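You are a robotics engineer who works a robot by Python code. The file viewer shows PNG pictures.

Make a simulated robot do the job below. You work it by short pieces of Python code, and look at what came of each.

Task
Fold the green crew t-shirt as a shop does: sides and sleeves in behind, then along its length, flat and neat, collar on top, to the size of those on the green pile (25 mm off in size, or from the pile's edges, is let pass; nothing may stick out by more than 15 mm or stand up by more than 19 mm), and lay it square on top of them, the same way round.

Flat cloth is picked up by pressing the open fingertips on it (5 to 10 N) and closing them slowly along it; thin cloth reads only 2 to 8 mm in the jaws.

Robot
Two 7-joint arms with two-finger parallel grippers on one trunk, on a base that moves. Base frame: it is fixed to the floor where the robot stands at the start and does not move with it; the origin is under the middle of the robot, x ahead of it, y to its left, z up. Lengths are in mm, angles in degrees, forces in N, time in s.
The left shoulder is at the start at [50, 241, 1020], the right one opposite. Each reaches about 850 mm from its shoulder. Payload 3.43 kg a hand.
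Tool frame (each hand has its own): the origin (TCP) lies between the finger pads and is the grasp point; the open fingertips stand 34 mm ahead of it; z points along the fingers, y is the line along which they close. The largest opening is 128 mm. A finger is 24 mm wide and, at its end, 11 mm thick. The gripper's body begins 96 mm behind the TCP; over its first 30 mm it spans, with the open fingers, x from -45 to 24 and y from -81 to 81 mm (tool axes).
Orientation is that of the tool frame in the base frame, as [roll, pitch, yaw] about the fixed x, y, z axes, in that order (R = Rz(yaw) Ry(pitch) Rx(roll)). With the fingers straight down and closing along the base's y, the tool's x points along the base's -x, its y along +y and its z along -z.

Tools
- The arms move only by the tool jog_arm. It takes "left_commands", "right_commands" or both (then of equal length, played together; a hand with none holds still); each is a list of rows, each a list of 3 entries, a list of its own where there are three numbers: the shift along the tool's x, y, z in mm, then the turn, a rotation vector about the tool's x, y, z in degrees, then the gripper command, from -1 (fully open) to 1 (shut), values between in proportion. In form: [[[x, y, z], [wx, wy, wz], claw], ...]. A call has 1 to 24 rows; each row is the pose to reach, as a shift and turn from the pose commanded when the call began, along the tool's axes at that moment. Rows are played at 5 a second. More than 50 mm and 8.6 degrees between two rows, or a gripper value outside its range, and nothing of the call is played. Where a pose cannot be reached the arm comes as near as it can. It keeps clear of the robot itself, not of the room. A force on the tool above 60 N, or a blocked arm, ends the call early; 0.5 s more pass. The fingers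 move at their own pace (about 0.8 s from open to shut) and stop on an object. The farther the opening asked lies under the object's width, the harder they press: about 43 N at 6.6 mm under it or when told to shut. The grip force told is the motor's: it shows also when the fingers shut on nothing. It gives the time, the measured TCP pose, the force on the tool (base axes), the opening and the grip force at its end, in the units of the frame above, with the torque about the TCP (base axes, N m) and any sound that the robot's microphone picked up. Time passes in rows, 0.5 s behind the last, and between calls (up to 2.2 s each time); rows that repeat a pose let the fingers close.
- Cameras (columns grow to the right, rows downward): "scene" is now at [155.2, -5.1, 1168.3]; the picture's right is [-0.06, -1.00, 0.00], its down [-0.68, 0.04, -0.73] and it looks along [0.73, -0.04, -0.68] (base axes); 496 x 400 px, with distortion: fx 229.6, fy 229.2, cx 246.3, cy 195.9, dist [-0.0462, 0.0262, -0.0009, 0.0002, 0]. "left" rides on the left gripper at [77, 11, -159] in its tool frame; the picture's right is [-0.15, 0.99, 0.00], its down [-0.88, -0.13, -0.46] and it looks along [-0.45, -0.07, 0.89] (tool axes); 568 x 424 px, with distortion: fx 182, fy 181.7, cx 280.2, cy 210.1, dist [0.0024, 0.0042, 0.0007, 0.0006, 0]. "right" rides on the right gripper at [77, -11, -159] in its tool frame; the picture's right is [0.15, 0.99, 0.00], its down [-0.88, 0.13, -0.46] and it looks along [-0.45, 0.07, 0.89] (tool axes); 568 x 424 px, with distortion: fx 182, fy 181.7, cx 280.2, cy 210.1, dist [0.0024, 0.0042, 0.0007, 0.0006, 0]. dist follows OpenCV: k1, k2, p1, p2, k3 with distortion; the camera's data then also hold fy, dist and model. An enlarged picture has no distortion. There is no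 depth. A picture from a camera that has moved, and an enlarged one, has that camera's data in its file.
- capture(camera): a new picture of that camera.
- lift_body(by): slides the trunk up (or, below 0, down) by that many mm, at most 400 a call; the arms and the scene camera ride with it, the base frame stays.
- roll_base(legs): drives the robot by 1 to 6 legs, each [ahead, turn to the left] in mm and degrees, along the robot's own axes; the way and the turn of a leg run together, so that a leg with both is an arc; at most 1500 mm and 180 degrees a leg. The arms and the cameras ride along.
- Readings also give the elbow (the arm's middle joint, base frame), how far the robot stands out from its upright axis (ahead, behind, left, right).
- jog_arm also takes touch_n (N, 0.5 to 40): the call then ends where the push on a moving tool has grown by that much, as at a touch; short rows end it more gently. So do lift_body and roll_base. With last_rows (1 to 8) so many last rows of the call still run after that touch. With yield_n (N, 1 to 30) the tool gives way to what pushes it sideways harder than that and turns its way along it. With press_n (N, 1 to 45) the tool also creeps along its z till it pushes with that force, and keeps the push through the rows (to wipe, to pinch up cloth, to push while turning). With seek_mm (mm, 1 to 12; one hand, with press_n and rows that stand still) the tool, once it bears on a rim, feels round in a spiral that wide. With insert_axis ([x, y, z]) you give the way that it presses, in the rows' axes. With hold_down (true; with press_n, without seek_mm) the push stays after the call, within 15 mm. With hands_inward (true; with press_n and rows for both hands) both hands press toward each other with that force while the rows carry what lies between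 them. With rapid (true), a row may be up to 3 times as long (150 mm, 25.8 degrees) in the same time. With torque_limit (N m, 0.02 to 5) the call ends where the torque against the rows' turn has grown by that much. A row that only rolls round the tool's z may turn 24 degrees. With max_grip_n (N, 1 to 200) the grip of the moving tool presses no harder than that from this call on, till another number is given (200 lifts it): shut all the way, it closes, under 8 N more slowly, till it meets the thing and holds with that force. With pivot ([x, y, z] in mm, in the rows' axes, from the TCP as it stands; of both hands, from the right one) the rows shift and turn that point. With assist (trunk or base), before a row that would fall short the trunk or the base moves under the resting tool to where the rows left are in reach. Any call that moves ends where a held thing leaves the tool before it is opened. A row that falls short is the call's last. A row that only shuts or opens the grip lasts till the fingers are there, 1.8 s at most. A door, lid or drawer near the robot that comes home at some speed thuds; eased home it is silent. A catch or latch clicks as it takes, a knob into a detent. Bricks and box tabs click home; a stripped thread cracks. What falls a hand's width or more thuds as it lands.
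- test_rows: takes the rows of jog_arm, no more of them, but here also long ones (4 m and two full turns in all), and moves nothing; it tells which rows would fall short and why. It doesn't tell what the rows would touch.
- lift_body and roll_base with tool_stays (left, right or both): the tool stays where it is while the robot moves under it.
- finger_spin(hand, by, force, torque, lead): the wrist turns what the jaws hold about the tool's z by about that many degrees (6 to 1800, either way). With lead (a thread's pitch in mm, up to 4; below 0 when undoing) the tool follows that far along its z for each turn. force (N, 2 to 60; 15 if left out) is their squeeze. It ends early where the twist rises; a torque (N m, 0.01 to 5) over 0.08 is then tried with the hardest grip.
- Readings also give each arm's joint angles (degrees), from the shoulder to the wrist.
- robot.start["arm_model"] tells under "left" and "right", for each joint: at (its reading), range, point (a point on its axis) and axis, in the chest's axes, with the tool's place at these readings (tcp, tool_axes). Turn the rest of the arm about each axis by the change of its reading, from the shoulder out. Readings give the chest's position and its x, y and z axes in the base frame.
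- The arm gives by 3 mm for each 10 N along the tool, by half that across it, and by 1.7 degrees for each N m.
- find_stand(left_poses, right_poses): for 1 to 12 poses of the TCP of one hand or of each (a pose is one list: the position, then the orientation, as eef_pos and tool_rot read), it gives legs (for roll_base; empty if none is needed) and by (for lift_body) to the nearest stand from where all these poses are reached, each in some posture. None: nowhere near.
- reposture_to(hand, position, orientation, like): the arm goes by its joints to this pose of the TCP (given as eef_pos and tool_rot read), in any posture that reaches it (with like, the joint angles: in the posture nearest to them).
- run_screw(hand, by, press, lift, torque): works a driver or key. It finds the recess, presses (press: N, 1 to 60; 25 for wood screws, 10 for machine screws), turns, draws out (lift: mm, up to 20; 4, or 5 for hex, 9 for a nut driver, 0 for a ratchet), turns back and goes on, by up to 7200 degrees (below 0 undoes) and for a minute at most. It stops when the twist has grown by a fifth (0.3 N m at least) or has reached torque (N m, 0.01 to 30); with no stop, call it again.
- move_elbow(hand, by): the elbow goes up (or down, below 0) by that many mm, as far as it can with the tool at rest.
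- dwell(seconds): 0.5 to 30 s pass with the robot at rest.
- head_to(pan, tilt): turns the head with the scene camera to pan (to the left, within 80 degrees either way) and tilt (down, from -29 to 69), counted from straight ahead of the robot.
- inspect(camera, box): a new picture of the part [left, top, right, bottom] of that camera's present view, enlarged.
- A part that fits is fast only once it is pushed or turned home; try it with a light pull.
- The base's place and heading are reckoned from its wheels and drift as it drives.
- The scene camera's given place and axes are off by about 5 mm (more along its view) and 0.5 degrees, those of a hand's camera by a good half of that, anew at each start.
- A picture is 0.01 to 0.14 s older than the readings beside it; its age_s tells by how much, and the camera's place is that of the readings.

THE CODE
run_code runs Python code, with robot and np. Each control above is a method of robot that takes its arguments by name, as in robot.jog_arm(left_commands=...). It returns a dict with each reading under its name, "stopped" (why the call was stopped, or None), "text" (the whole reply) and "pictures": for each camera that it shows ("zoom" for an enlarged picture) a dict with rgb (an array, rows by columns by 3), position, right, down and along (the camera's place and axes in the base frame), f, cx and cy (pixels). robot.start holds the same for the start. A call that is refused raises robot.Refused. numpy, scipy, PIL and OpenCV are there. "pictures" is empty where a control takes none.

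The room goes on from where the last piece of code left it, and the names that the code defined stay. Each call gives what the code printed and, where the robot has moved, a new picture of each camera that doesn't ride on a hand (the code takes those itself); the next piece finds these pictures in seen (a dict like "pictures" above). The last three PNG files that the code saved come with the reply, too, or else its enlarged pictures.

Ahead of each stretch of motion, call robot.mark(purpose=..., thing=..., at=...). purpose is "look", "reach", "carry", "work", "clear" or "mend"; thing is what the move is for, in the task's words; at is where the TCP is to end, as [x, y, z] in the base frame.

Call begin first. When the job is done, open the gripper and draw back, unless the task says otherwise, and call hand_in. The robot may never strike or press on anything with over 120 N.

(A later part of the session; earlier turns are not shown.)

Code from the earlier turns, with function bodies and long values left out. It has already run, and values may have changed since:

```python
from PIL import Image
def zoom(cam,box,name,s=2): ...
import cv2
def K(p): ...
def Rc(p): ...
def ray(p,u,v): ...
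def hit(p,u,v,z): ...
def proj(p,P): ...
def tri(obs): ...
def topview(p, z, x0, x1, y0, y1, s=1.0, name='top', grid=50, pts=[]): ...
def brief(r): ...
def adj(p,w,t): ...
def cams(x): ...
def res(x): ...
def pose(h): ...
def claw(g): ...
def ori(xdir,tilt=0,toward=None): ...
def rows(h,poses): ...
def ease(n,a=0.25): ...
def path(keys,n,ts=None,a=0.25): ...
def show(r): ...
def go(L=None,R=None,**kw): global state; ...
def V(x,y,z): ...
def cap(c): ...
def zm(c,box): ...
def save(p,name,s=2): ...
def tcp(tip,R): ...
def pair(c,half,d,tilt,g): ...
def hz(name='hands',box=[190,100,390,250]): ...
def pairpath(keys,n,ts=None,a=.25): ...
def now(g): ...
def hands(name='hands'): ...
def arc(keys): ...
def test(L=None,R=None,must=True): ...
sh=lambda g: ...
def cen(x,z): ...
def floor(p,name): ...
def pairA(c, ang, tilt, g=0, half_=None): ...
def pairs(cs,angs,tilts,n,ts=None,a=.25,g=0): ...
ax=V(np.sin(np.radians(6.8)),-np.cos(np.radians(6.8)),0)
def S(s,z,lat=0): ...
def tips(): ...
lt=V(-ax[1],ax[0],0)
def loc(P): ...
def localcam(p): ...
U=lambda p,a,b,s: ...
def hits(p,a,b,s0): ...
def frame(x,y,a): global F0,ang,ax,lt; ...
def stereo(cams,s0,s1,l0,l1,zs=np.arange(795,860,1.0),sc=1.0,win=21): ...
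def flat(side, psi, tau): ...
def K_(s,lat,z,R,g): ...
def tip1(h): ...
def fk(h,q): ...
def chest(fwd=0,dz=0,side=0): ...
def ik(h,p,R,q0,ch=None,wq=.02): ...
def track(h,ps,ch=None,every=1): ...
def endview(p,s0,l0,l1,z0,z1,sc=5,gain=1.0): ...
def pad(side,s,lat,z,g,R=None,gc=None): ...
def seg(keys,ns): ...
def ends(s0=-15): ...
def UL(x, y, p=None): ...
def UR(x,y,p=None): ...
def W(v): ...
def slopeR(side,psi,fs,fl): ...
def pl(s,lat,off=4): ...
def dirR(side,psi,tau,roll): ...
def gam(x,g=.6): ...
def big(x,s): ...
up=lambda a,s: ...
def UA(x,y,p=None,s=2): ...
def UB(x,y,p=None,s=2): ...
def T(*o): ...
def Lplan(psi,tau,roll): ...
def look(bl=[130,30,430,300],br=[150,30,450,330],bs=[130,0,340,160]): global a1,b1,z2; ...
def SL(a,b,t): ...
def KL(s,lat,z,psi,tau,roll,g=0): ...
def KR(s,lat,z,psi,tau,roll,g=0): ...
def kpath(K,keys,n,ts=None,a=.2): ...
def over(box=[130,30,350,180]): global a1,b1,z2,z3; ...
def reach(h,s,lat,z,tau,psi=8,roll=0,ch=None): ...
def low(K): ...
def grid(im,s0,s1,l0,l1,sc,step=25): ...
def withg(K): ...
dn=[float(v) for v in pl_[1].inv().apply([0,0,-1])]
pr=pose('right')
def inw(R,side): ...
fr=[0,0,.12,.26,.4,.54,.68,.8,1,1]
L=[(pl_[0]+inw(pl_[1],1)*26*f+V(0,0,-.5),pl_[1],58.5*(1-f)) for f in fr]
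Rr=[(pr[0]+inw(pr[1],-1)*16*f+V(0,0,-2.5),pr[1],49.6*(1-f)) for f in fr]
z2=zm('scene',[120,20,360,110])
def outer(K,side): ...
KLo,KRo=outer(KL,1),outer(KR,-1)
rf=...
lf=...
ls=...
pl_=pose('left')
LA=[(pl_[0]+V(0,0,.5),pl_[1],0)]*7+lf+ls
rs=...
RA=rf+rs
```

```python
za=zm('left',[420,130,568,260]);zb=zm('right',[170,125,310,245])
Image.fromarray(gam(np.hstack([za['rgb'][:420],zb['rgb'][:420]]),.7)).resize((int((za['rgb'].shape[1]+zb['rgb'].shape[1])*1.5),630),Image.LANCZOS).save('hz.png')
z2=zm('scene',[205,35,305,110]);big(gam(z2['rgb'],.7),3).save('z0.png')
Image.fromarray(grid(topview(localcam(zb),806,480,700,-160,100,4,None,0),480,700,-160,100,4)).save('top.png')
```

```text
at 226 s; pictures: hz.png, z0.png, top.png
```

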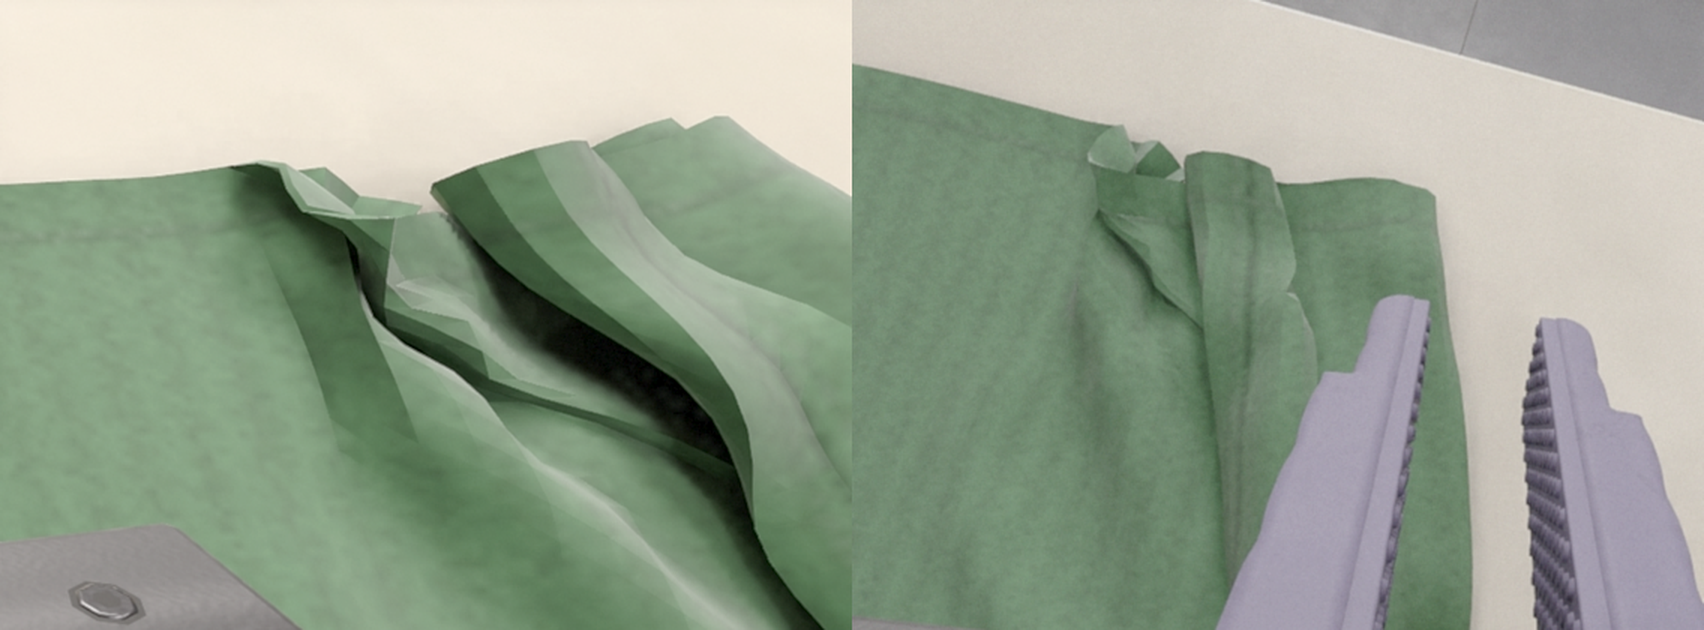

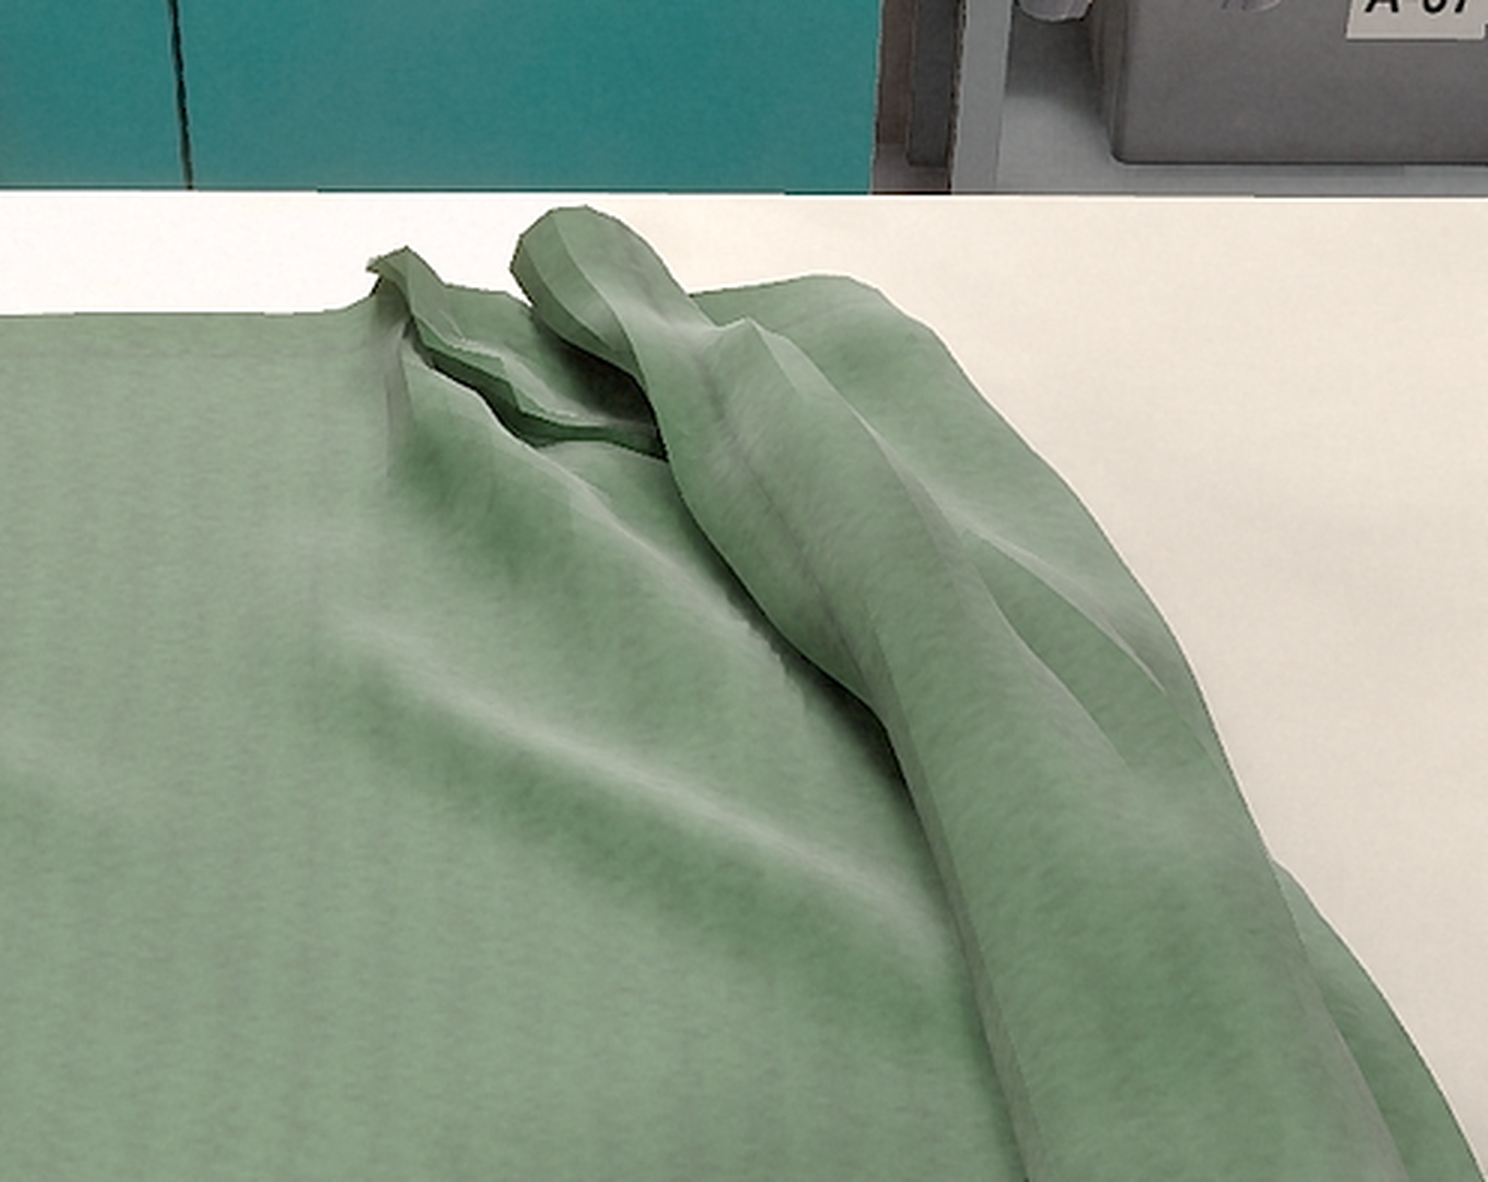

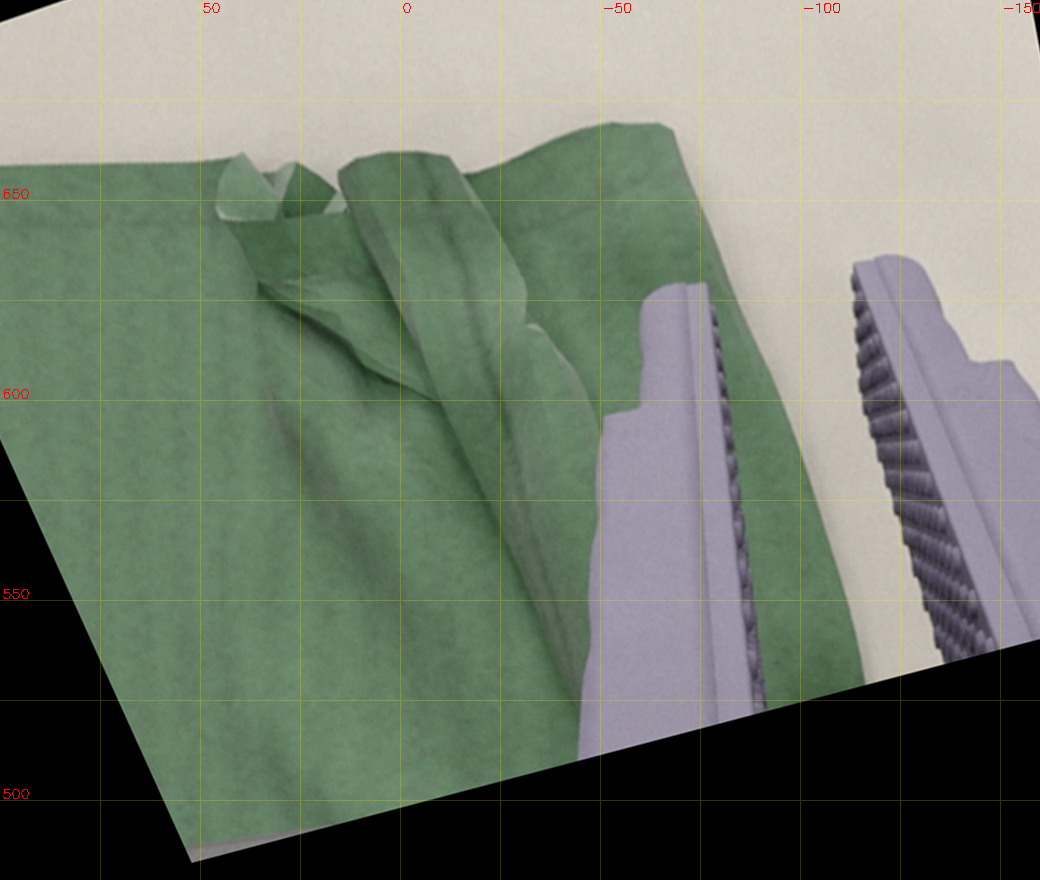

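```python
tr=tip1('right')
RA=kpath(withg(KR),[(*tr,8,46,90,22),(612,-68,862,10,39,90,10),(632,-54,822,11,36,90,0)],7)
test(R=RA)
robot.mark(purpose='mend',thing='right hem flap of the green t-shirt',at=[float(v) for v in KR(636,-99,813,8,36,90)[0]])
go(R=RA)
pr=pose('right');dn=[float(v) for v in pr[1].inv().apply([0,0,-1])]
RA=[(pr[0]+V(0,0,-min(5,2.5*(i+1))),pr[1],0) for i in range(4)]+[(pr[0]+W([5*f,-44*f,-5]),pr[1],0) for f in ease(8,.2)]
go(R=RA,press_n=3,insert_axis=dn)
print(tip1('right'));z2=zm('scene',[150,25,330,130]);big(gam(z2['rgb'],.7),3).save('z0.png');a1,b1=hands()
```

```text
every row is in reach
t 227.4 stopped None
left [1202.2, -290.7, 832.7] [179.8, -48.6, -81.2] F [2.9, 3.0, 6.5] open 4.4 42.1 q [91.8, 10.8, -97.4, 31.7, -111.6, 46.4, 39.7] elb [1254.0, 174.0, 997.0]
right [935.9, -300.0, 841.3] [179.5, -53.6, -77.2] F [-0.5, -1.0, 0.5] open 0.0 33.4 q [84.4, -4.3, -66.6, 23.1, -132.1, 42.8, 22.1] elb [775.0, 160.0, 968.0]
{"right joints allow a turn about the tool's z of": [160.0, -200.0], 'trunk travel left (down, up)': [-161.0, 240.0], 'robot x, y, heading': [967.3, 522.5, -88.0], 'stands out': [860.0, 280.0, 340.0, 300.0], 'chest position': [963.8, 523.9, 990.2], 'head pan, tilt': [-0.1, 54.9], 'stops so far': 1}
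t 230.1 stopped None
left [1202.3, -290.7, 832.7] [179.8, -48.6, -81.2] F [2.7, 2.6, 6.4] open 4.4 43.3 q [91.8, 10.8, -97.4, 31.6, -111.6, 46.3, 39.7] elb [1254.0, 174.0, 997.0]
right [892.3, -305.7, 834.5] [179.6, -53.8, -77.3] F [1.8, -0.7, 3.7] open 0.0 33.0 q [82.5, 2.6, -66.2, 29.2, -130.5, 42.8, 20.0] elb [738.0, 157.0, 958.0]
{"right joints allow a turn about the tool's z of": [160.0, -190.0], 'trunk travel left (down, up)': [-161.0, 240.0], 'robot x, y, heading': [967.3, 522.5, -88.0], 'stands out': [860.0, 280.0, 340.0, 310.0], 'chest position': [963.8, 524.1, 990.2], 'head pan, tilt': [-0.1, 54.9], 'stops so far': 1}
[636.7 -97.5 814.4]
at 230 s; pictures: scene, z0.png, hands.png
```

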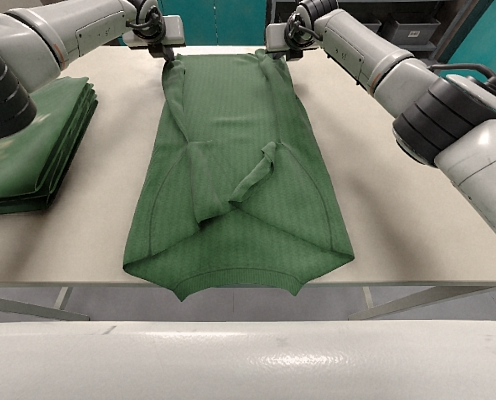

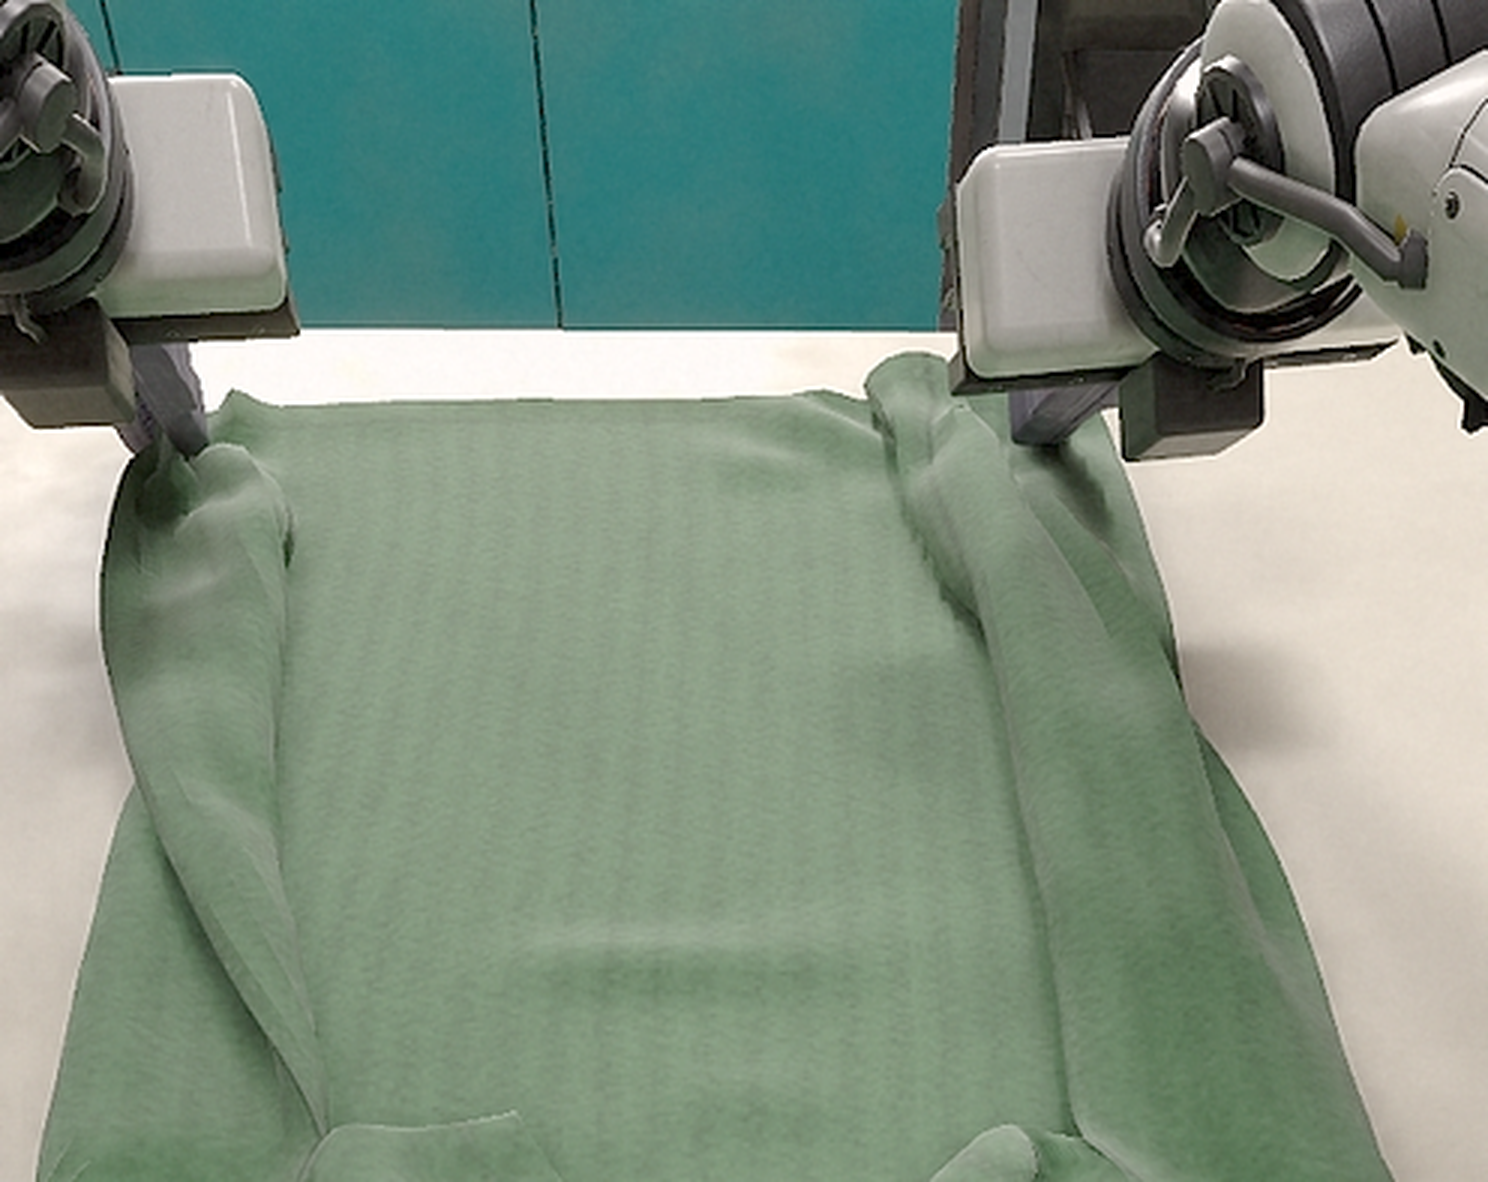

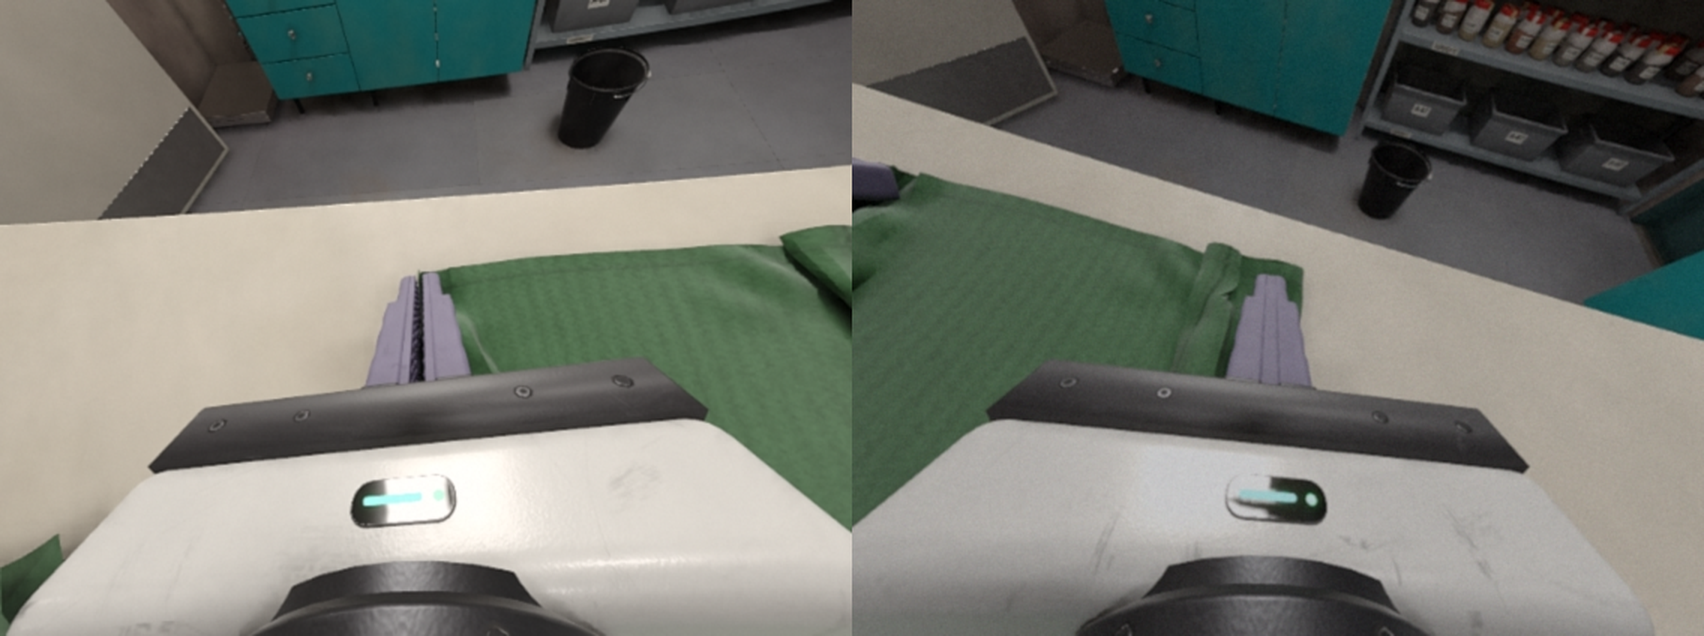

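```python
lf=kpath(KL,[(627.3,211.2,810.5,-7,42,90),(632,186,842,-3,40,90),(637,148,870,2,38,90),(642,116,842,5,36,90),(644,101,826,6,35,90)],10,a=.15)
test(lf)
robot.mark(purpose='work',thing='left hem flap of the green t-shirt',at=[float(v) for v in lf[-1][0]])
go(lf)
z2=zm('scene',[150,25,330,130]);big(gam(z2['rgb'],.7),3).save('z0.png');a1,b1=hz(box=[150,100,410,290])
Image.fromarray(grid(topview(localcam(a1),806,560,700,0,220,4,None,0),560,700,0,220,4)).save('top.png')
```

```text
every row is in reach
t 232.4 stopped None
left [1098.4, -306.6, 841.3] [-179.7, -54.6, -95.1] F [0.7, 3.3, 2.0] open 4.2 42.9 q [89.8, 2.3, -94.7, 26.3, -109.9, 36.9, 29.6] elb [1209.0, 170.0, 988.0]
right [892.3, -305.8, 834.4] [179.5, -53.8, -77.3] F [1.7, -1.0, 4.9] open 0.0 32.8 q [82.5, 2.7, -66.2, 29.6, -130.6, 42.9, 20.2] elb [737.0, 157.0, 957.0]
{"left joints allow a turn about the tool's z of": [200.0, -140.0], 'trunk travel left (down, up)': [-161.0, 240.0], 'robot x, y, heading': [967.3, 522.5, -88.0], 'stands out': [870.0, 280.0, 300.0, 310.0], 'chest position': [963.9, 523.7, 990.2], 'head pan, tilt': [-0.1, 54.9], 'stops so far': 1}
at 232 s; pictures: scene, z0.png, hands.png, top.png
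```

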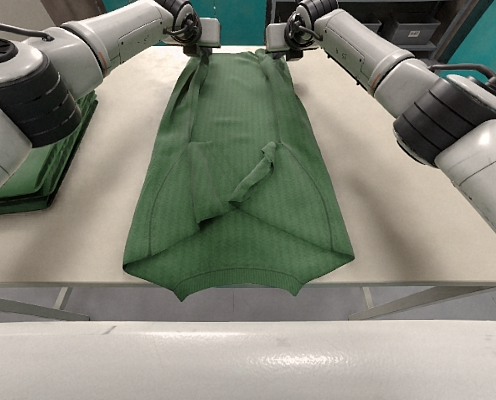

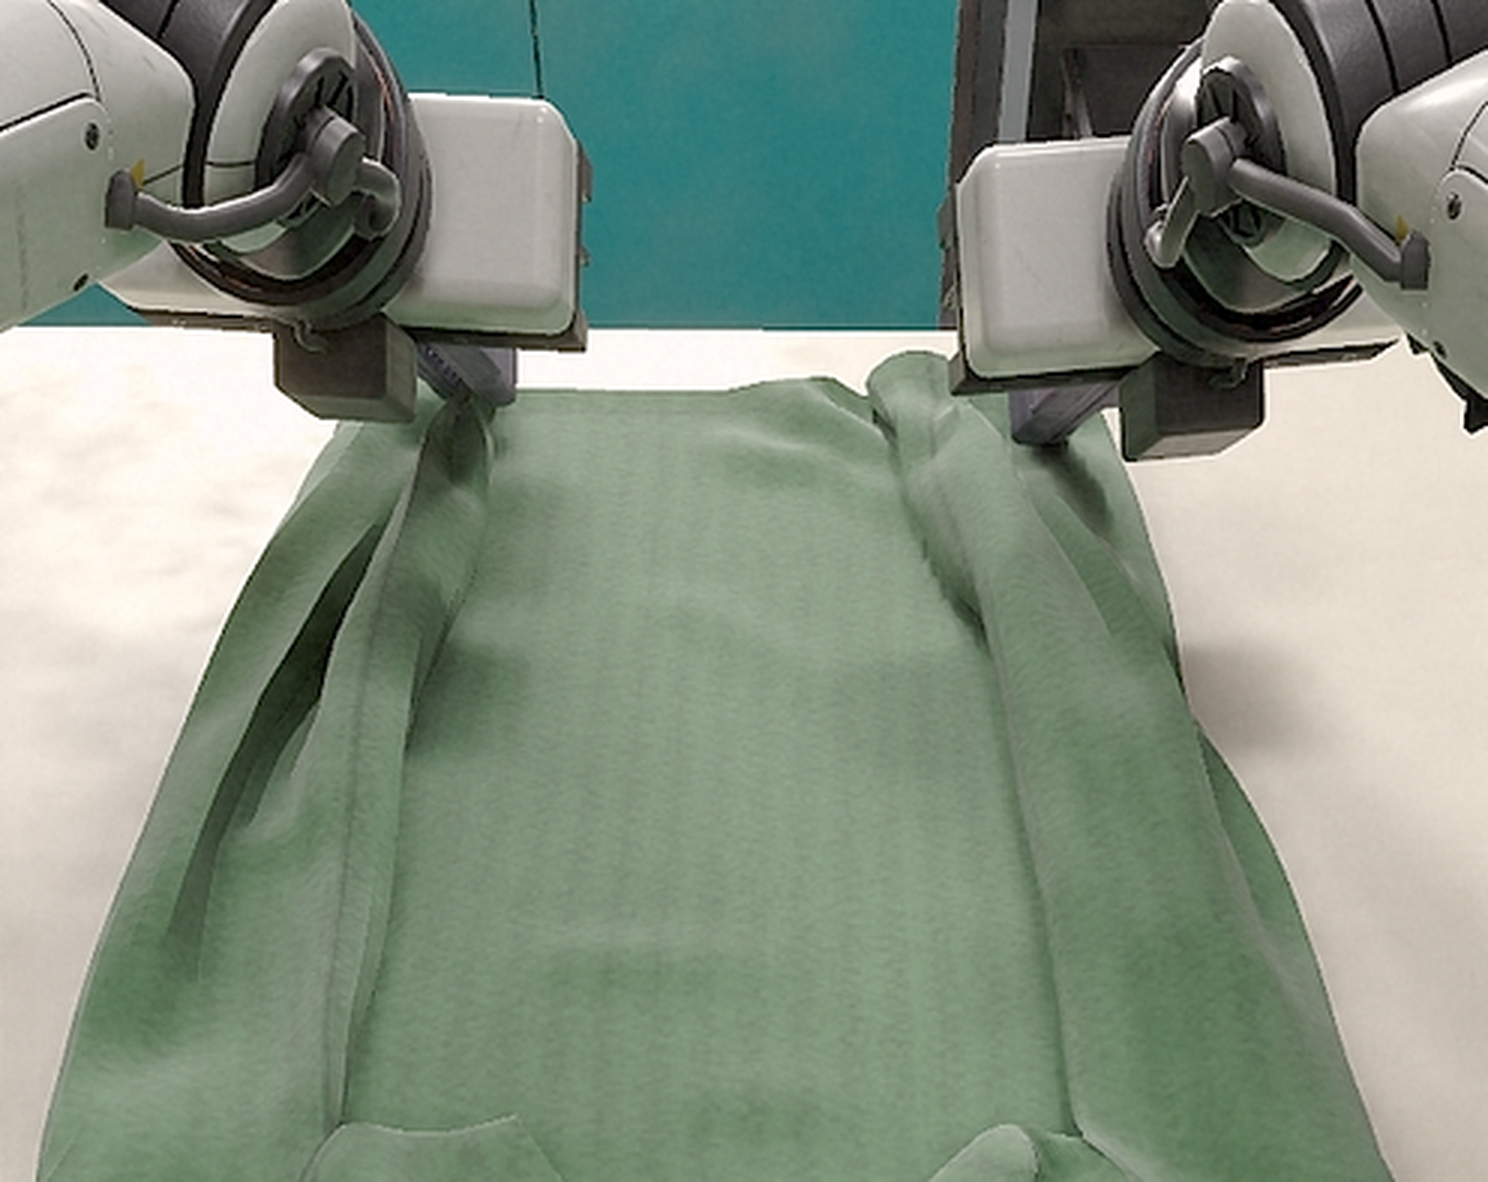

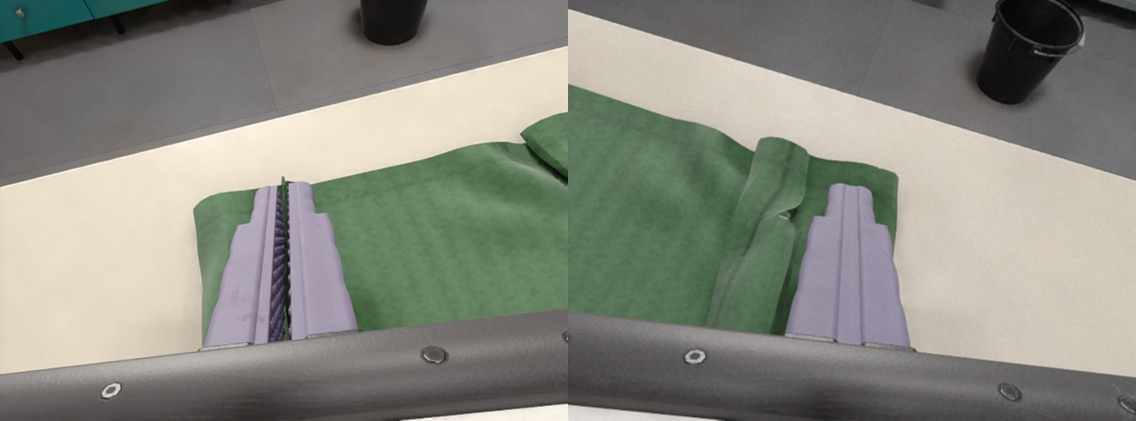

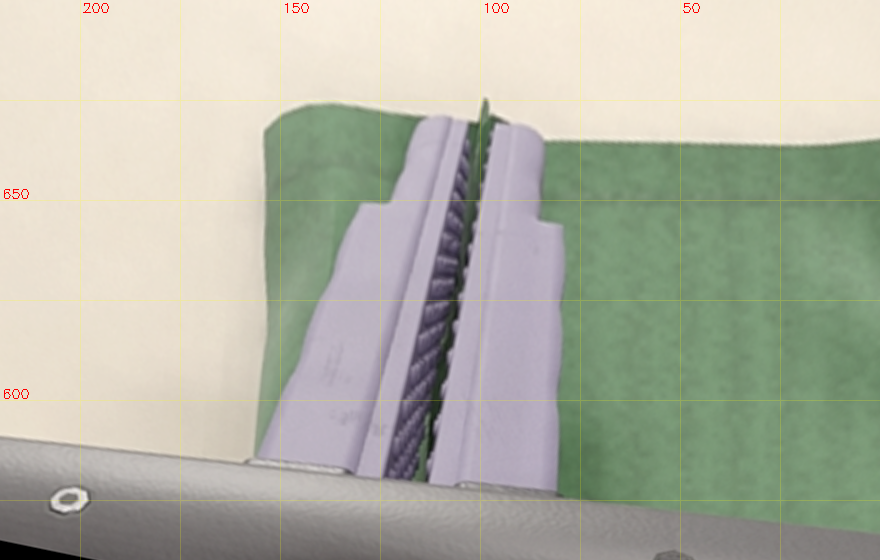

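```python
tr=tip1('right')
ls=[KLo(*k) for k in[(644,101,826,6,35,90,14),(644,96,827,6,35,90,24),(643,84,828,7,34,90,24),(642,70,829,8,34,90,24),(640,60,833,9,34,90,24),(632,56,855,9,36,90,24)]]
ls+=kpath(withg(KL),[(632,44,855,9,36,90,24),(570,80,900,8,48,90,28),(400,130,900,4,72,90,36)],11,[0,.3,1],a=.15)
rs=kpath(withg(KR),[(*tr,11,36,90,0),(628,-100,850,11,37,90,8),(570,-125,895,6,48,92,20),(370,-140,900,-8,76,100,36)],17,[0,.18,.45,1],a=.15)
test(ls,rs)
robot.mark(purpose='clear',thing='hem flaps of the green t-shirt',at=[float(v) for v in ls[-1][0]])
go(ls,rs)
r=robot.lift_body(by=200,tool_stays='both');state=dict(r);show(r)
a1,b1=hands();z3=zm('scene',[140,60,350,340]);topview(localcam(z3),803,-60,700,-280,300,1.6,'top')
```

```text
every row is in reach
t 236.4 stopped None
left [1120.5, -79.7, 931.8] [-179.9, -17.9, -92.6] F [-0.6, 2.8, 1.9] open 35.4 0.2 q [108.2, 23.7, -88.8, 70.2, -89.3, 90.5, 42.5] elb [1321.0, 207.0, 1082.0]
right [849.0, -60.0, 932.1] [-177.4, -13.6, -106.8] F [0.3, 0.4, -0.4] open 35.5 0.1 q [96.9, 20.1, -67.8, 72.1, -103.9, 108.0, 66.6] elb [644.0, 169.0, 1033.0]
{"left joints allow a turn about the tool's z of": [210.0, -130.0], "right joints allow a turn about the tool's z of": [100.0, -240.0], 'trunk travel left (down, up)': [-161.0, 240.0], 'robot x, y, heading': [967.3, 522.5, -88.0], 'stands out': [650.0, 280.0, 410.0, 400.0], 'chest position': [963.8, 523.3, 990.0], 'head pan, tilt': [-0.1, 54.9], 'stops so far': 1}
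t 239.7 stopped None
left [1120.3, -79.9, 931.0] [-179.9, -17.8, -92.6] F [-0.2, 1.7, 0.7] open 35.4 0.1 q [91.4, 27.0, -98.2, 78.9, -101.2, 71.1, 50.5] elb [1338.0, 199.0, 1192.0]
right [849.2, -59.5, 931.3] [-177.5, -13.6, -107.2] F [-0.1, -0.5, 0.0] open 35.5 0.0 q [77.3, 25.1, -75.7, 81.5, -115.0, 90.3, 72.1] elb [619.0, 180.0, 1129.0]
{'trunk travel left (down, up)': [-361.0, 40.0], 'robot x, y, heading': [967.3, 522.5, -88.0], 'stands out': [650.0, 280.0, 430.0, 420.0], 'chest position': [963.8, 523.3, 1188.2], 'head pan, tilt': [-0.1, 54.9], 'stops so far': 1}
at 240 s; pictures: scene, hands.png, top.png
```

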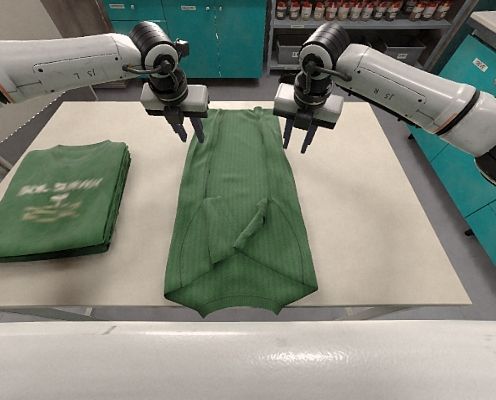

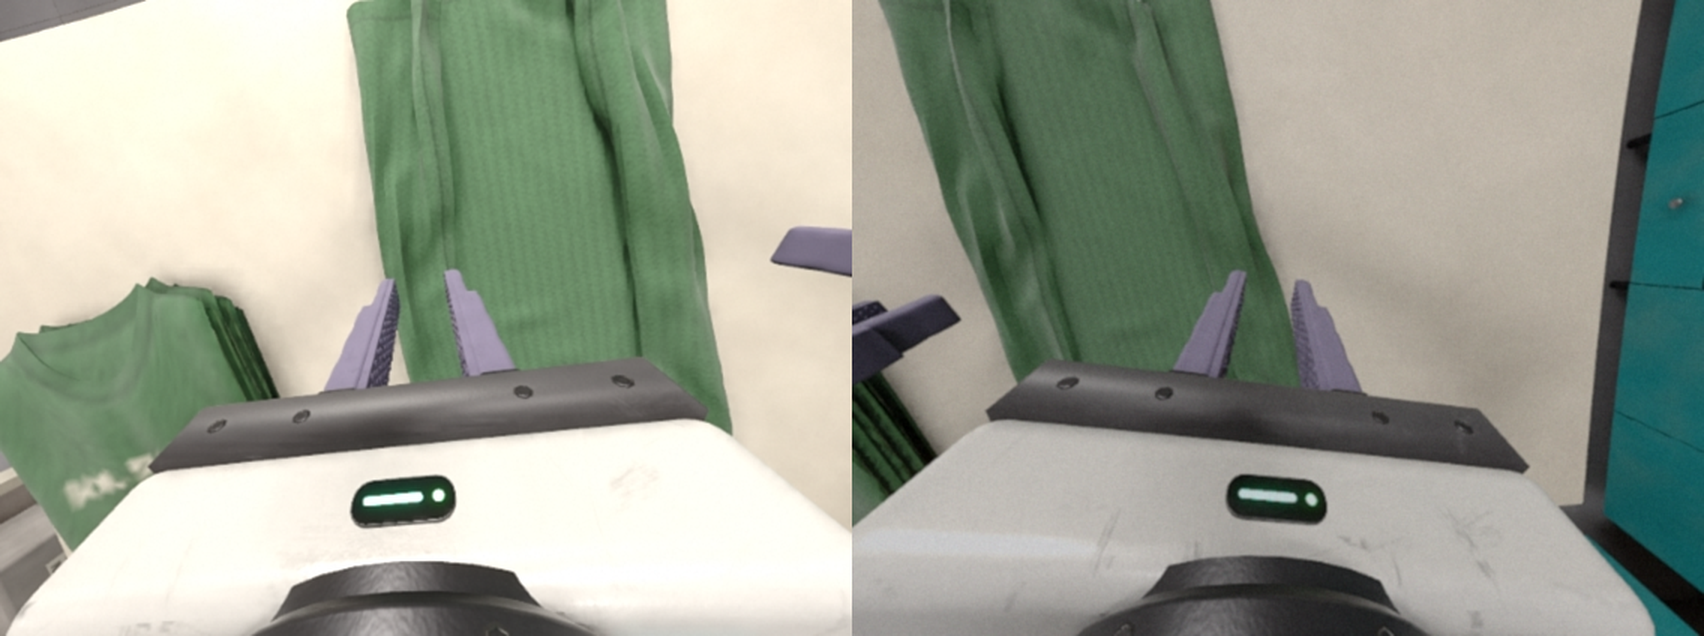

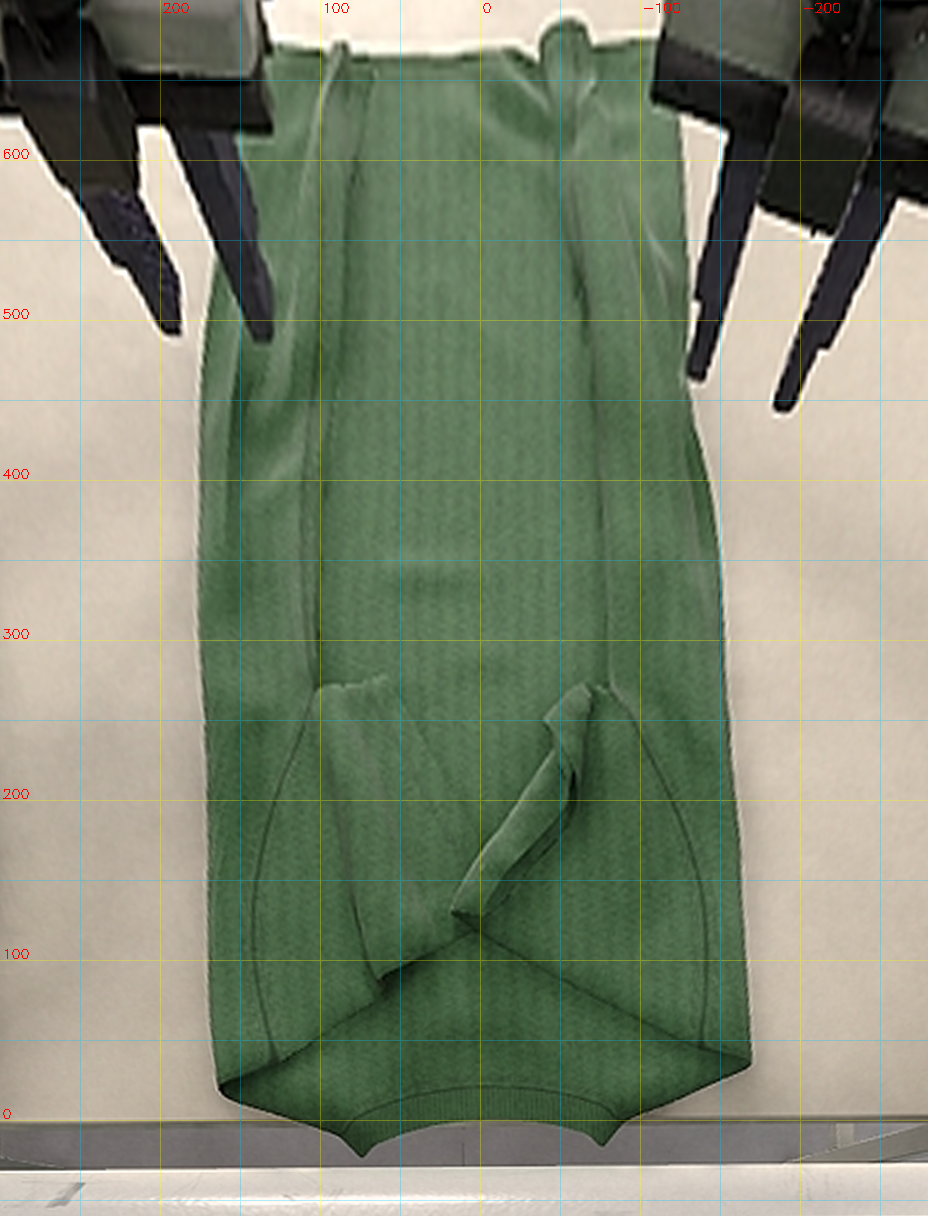

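```python
def dv(a): a=np.radians(a);return np.cos(a)*ax+np.sin(a)*lt
def KV(s,lat,z,phi,g,tilt=0,tdir=0): return K_(s,lat,z,ori(dv(phi),tilt,dv(tdir)),g)
def cur(h,g=None): p,R=pose(h);return (p,R,state[h+'_opening'] if g is None else g)
LA=path([cur('left'),KV(150,170,890,5,36)],9);RA=path([cur('right'),KV(150,-30,875,-35,50)],9)
test(LA,RA)
robot.mark(purpose='reach',thing='right sleeve of the green t-shirt',at=[float(v) for v in KV(150,-10,812,-35,50)[0]])
go(LA,RA)
a1=zm('left',[270,70,510,250]);b1=zm('right',[170,70,410,250]);z2=zm('scene',[180,180,300,290])
Image.fromarray(gam(np.hstack([a1['rgb'],b1['rgb']]),.7)).resize((1704,int(a1['rgb'].shape[0]*1.5)),Image.LANCZOS).save('hz.png');big(gam(z2['rgb'],.7),3).save('z0.png')
```

```text
every row is in reach
t 242.0 stopped None
left [1153.1, 160.3, 924.4] [179.7, -0.2, -83.5] F [-0.8, -0.3, 1.0] open 35.4 0.1 q [93.4, 48.6, -99.7, 123.3, -92.2, 82.5, 79.4] elb [1432.0, 268.0, 1199.0]
right [953.1, 155.7, 910.5] [-179.9, 0.1, -123.2] F [-1.4, 0.7, 1.7] open 49.6 0.1 q [72.6, 18.1, -80.0, 108.9, -104.3, 99.2, 123.1] elb [656.0, 176.0, 1103.0]
{"left joints allow a turn about the tool's z of": [250.0, -90.0], "right joints allow a turn about the tool's z of": [50.0, -290.0], 'trunk travel left (down, up)': [-361.0, 40.0], 'robot x, y, heading': [967.3, 522.5, -88.0], 'stands out': [470.0, 280.0, 520.0, 380.0], 'chest position': [963.8, 523.2, 1189.0], 'head pan, tilt': [-0.1, 54.9], 'stops so far': 1}
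at 242 s; pictures: scene, hz.png, z0.png
```

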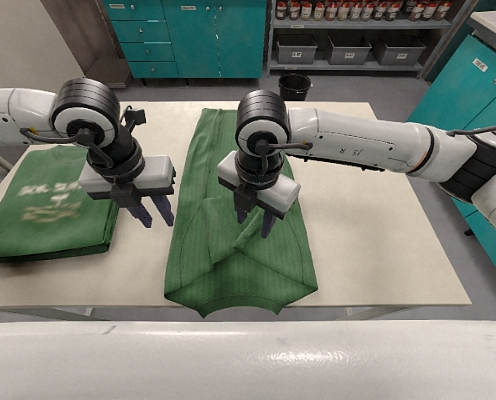

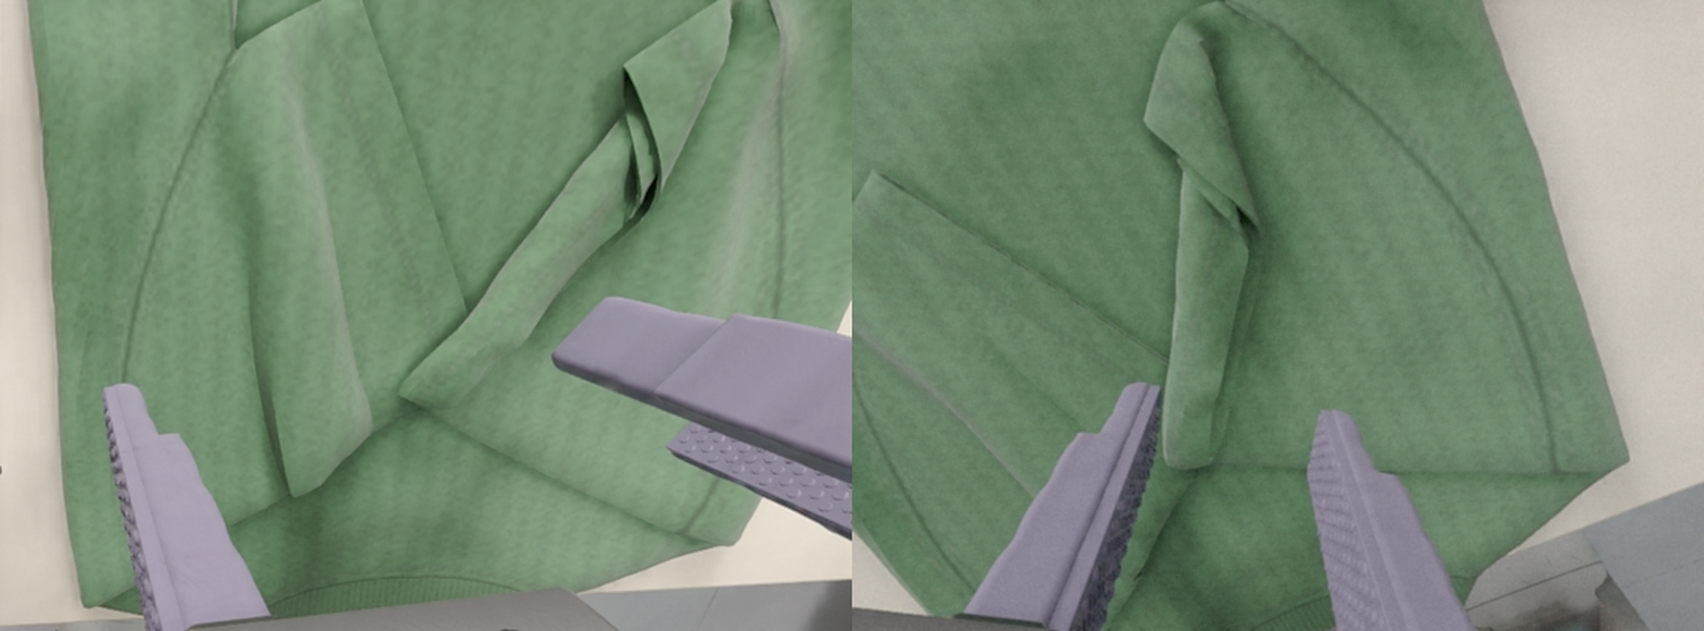

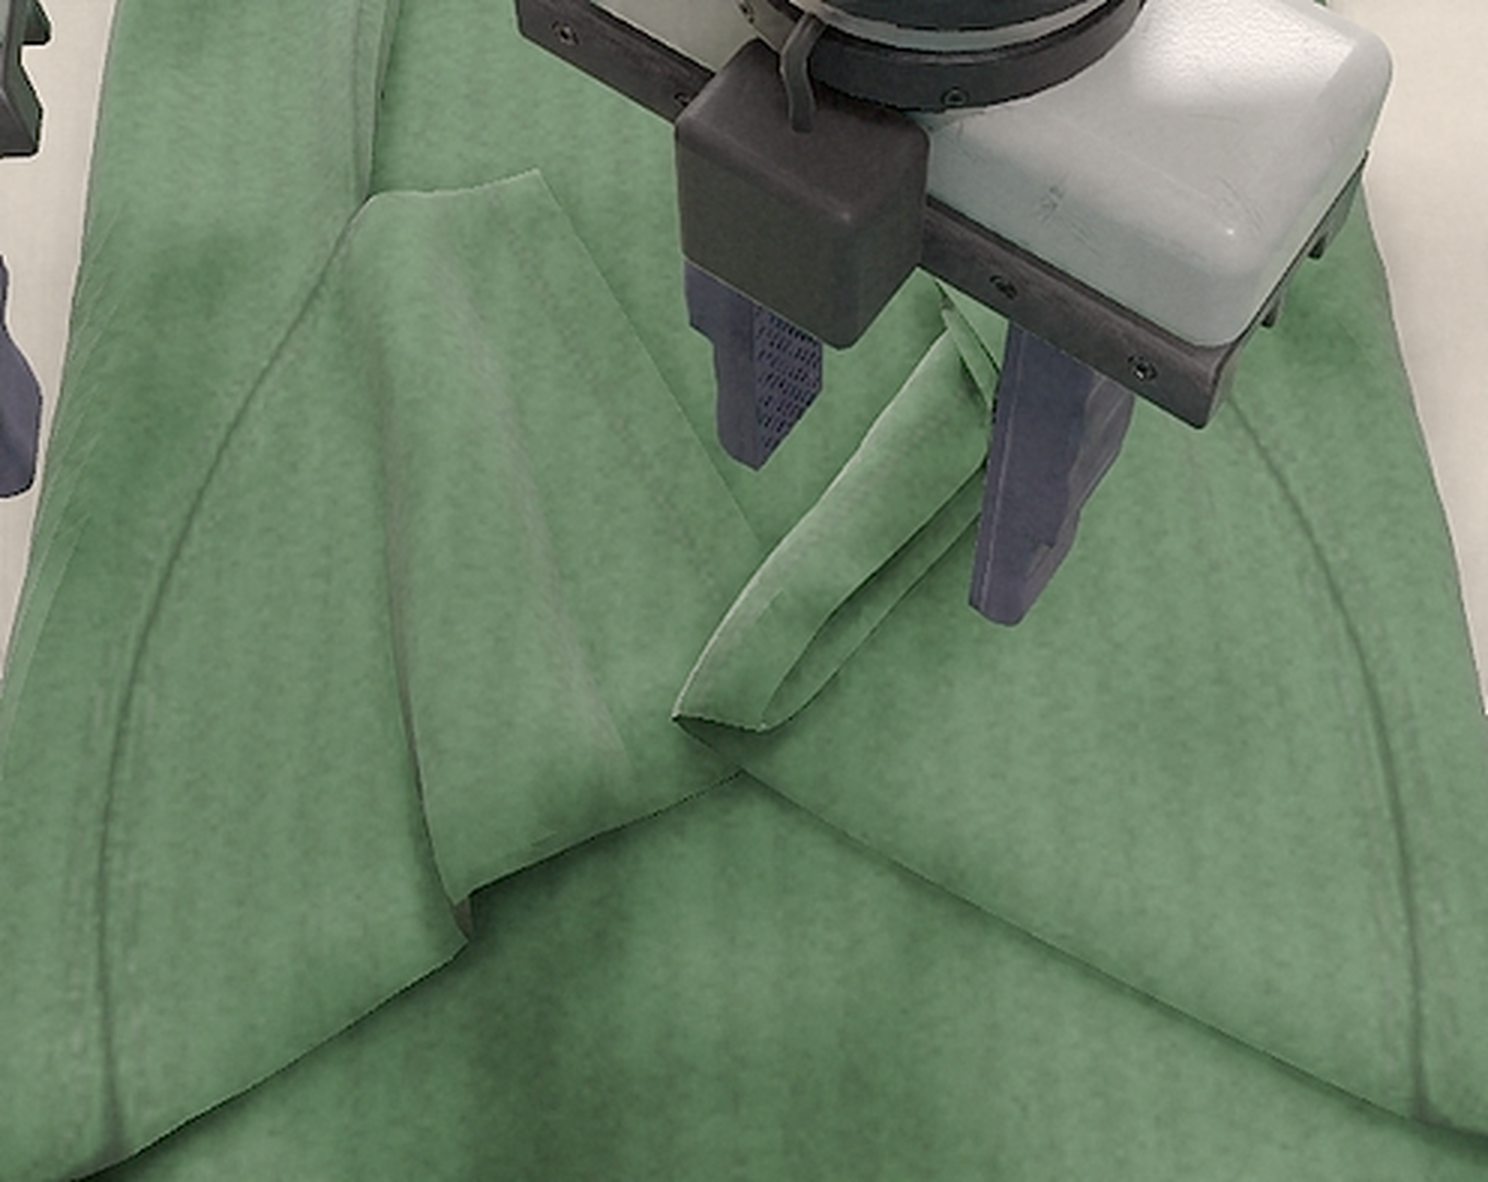

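```python
A=lambda x,y:U(a1,x,y,1.5);B=lambda x,y:U(b1,x-852,y,1.5);Z=lambda x,y:U(z2,x,y,3)
print('crest top',T(A(400,393),B(1166,460),Z(675,718)))
print('tip',T(B(1208,466),Z(762,730)))
print('pleat top',T(A(293,496),Z(456,905)))
print('L cuff corner',T(B(875,172),Z(538,171)))
print('R lower corner',T(A(624,66),B(1144,120)))
print('cross',T(A(466,308),B(1168,358),Z(760,545)))
print('edge cross',T(A(435,410),B(1198,470),Z(742,772)))
zz,cc=stereo([a1,b1,z2],60,290,-110,130,zs=np.arange(797,835,1.0),sc=2.0,win=10)
import matplotlib;matplotlib.use('Agg');import matplotlib.pyplot as plt
fig,axs=plt.subplots(1,2,figsize=(16,8));axs[0].imshow(gam(topview(localcam(a1),808,60,290,-110,130,3,None,0),.7),extent=[130,-110,60,290]);m=axs[1].imshow(zz,extent=[130,-110,60,290],cmap='turbo');plt.colorbar(m);plt.tight_layout();plt.savefig('st.png');plt.close()
```

```text
crest top (array([127.9,  16.2, 810.8]), array([1.6, 1.7, 1.5]))
tip (array([121.4,  -1.6, 817.9]), array([0.8, 0.8]))
pleat top (array([ 82.4,  60.1, 819.4]), array([0.6, 0.6]))
L cuff corner (array([277.2,  58.4, 803.7]), array([0.4, 0.4]))
R lower corner (array([246.4, -40.7, 813.3]), array([0.7, 0.7]))
cross (array([166.9,  -4.1, 812.7]), array([3.4, 4.1, 3.1]))
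edge cross (array([117.7,   2.2, 812.7]), array([3.7, 3.8, 3.9]))
Traceback (most recent call last):
  File "code100", line 10, in <module>
    import matplotlib;matplotlib.use('Agg');import matplotlib.pyplot as plt
    ^^^^^^^^^^^^^^^^^
ModuleNotFoundError: No module named 'matplotlib'
at 242 s; pictures: none, as the robot has not moved
```

```python
def hmap(cams,s0,s1,l0,l1,z0=797,z1=835,name='st',sc=3,win=10,ref=0):
    zz,cc=stereo(cams,s0,s1,l0,l1,zs=np.arange(z0,z1,1.0),sc=2.0,win=win)
    im=grid(topview(localcam(cams[ref]),(z0+z1)/2-6,s0,s1,l0,l1,sc,None,0),s0,s1,l0,l1,sc)
    zr=cv2.resize(zz.astype(np.float32),(im.shape[1],im.shape[0]),interpolation=cv2.INTER_NEAREST)
    col=cv2.applyColorMap(((zr-z0)/(z1-z0)*255).astype(np.uint8),cv2.COLORMAP_TURBO)[...,::-1].copy()
    for s in range(int(np.ceil(s0/20))*20+10,s1,20):
        for l in range(int(np.ceil(l0/20))*20+10,l1,20):
            r,c=int((s1-s)*sc),int((l1-l)*sc);cv2.putText(col,str(int(zr[r,c]-800)),(c-8,r+4),0,.45,(0,0,0),2);cv2.putText(col,str(int(zr[r,c]-800)),(c-8,r+4),0,.45,(255,255,255),1)
    Image.fromarray(np.hstack([im,col])).save(name+'.png');return zz
zz=hmap([a1,b1,z2],60,290,-110,130)
```

```text
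at 242 s; pictures: st.png
```

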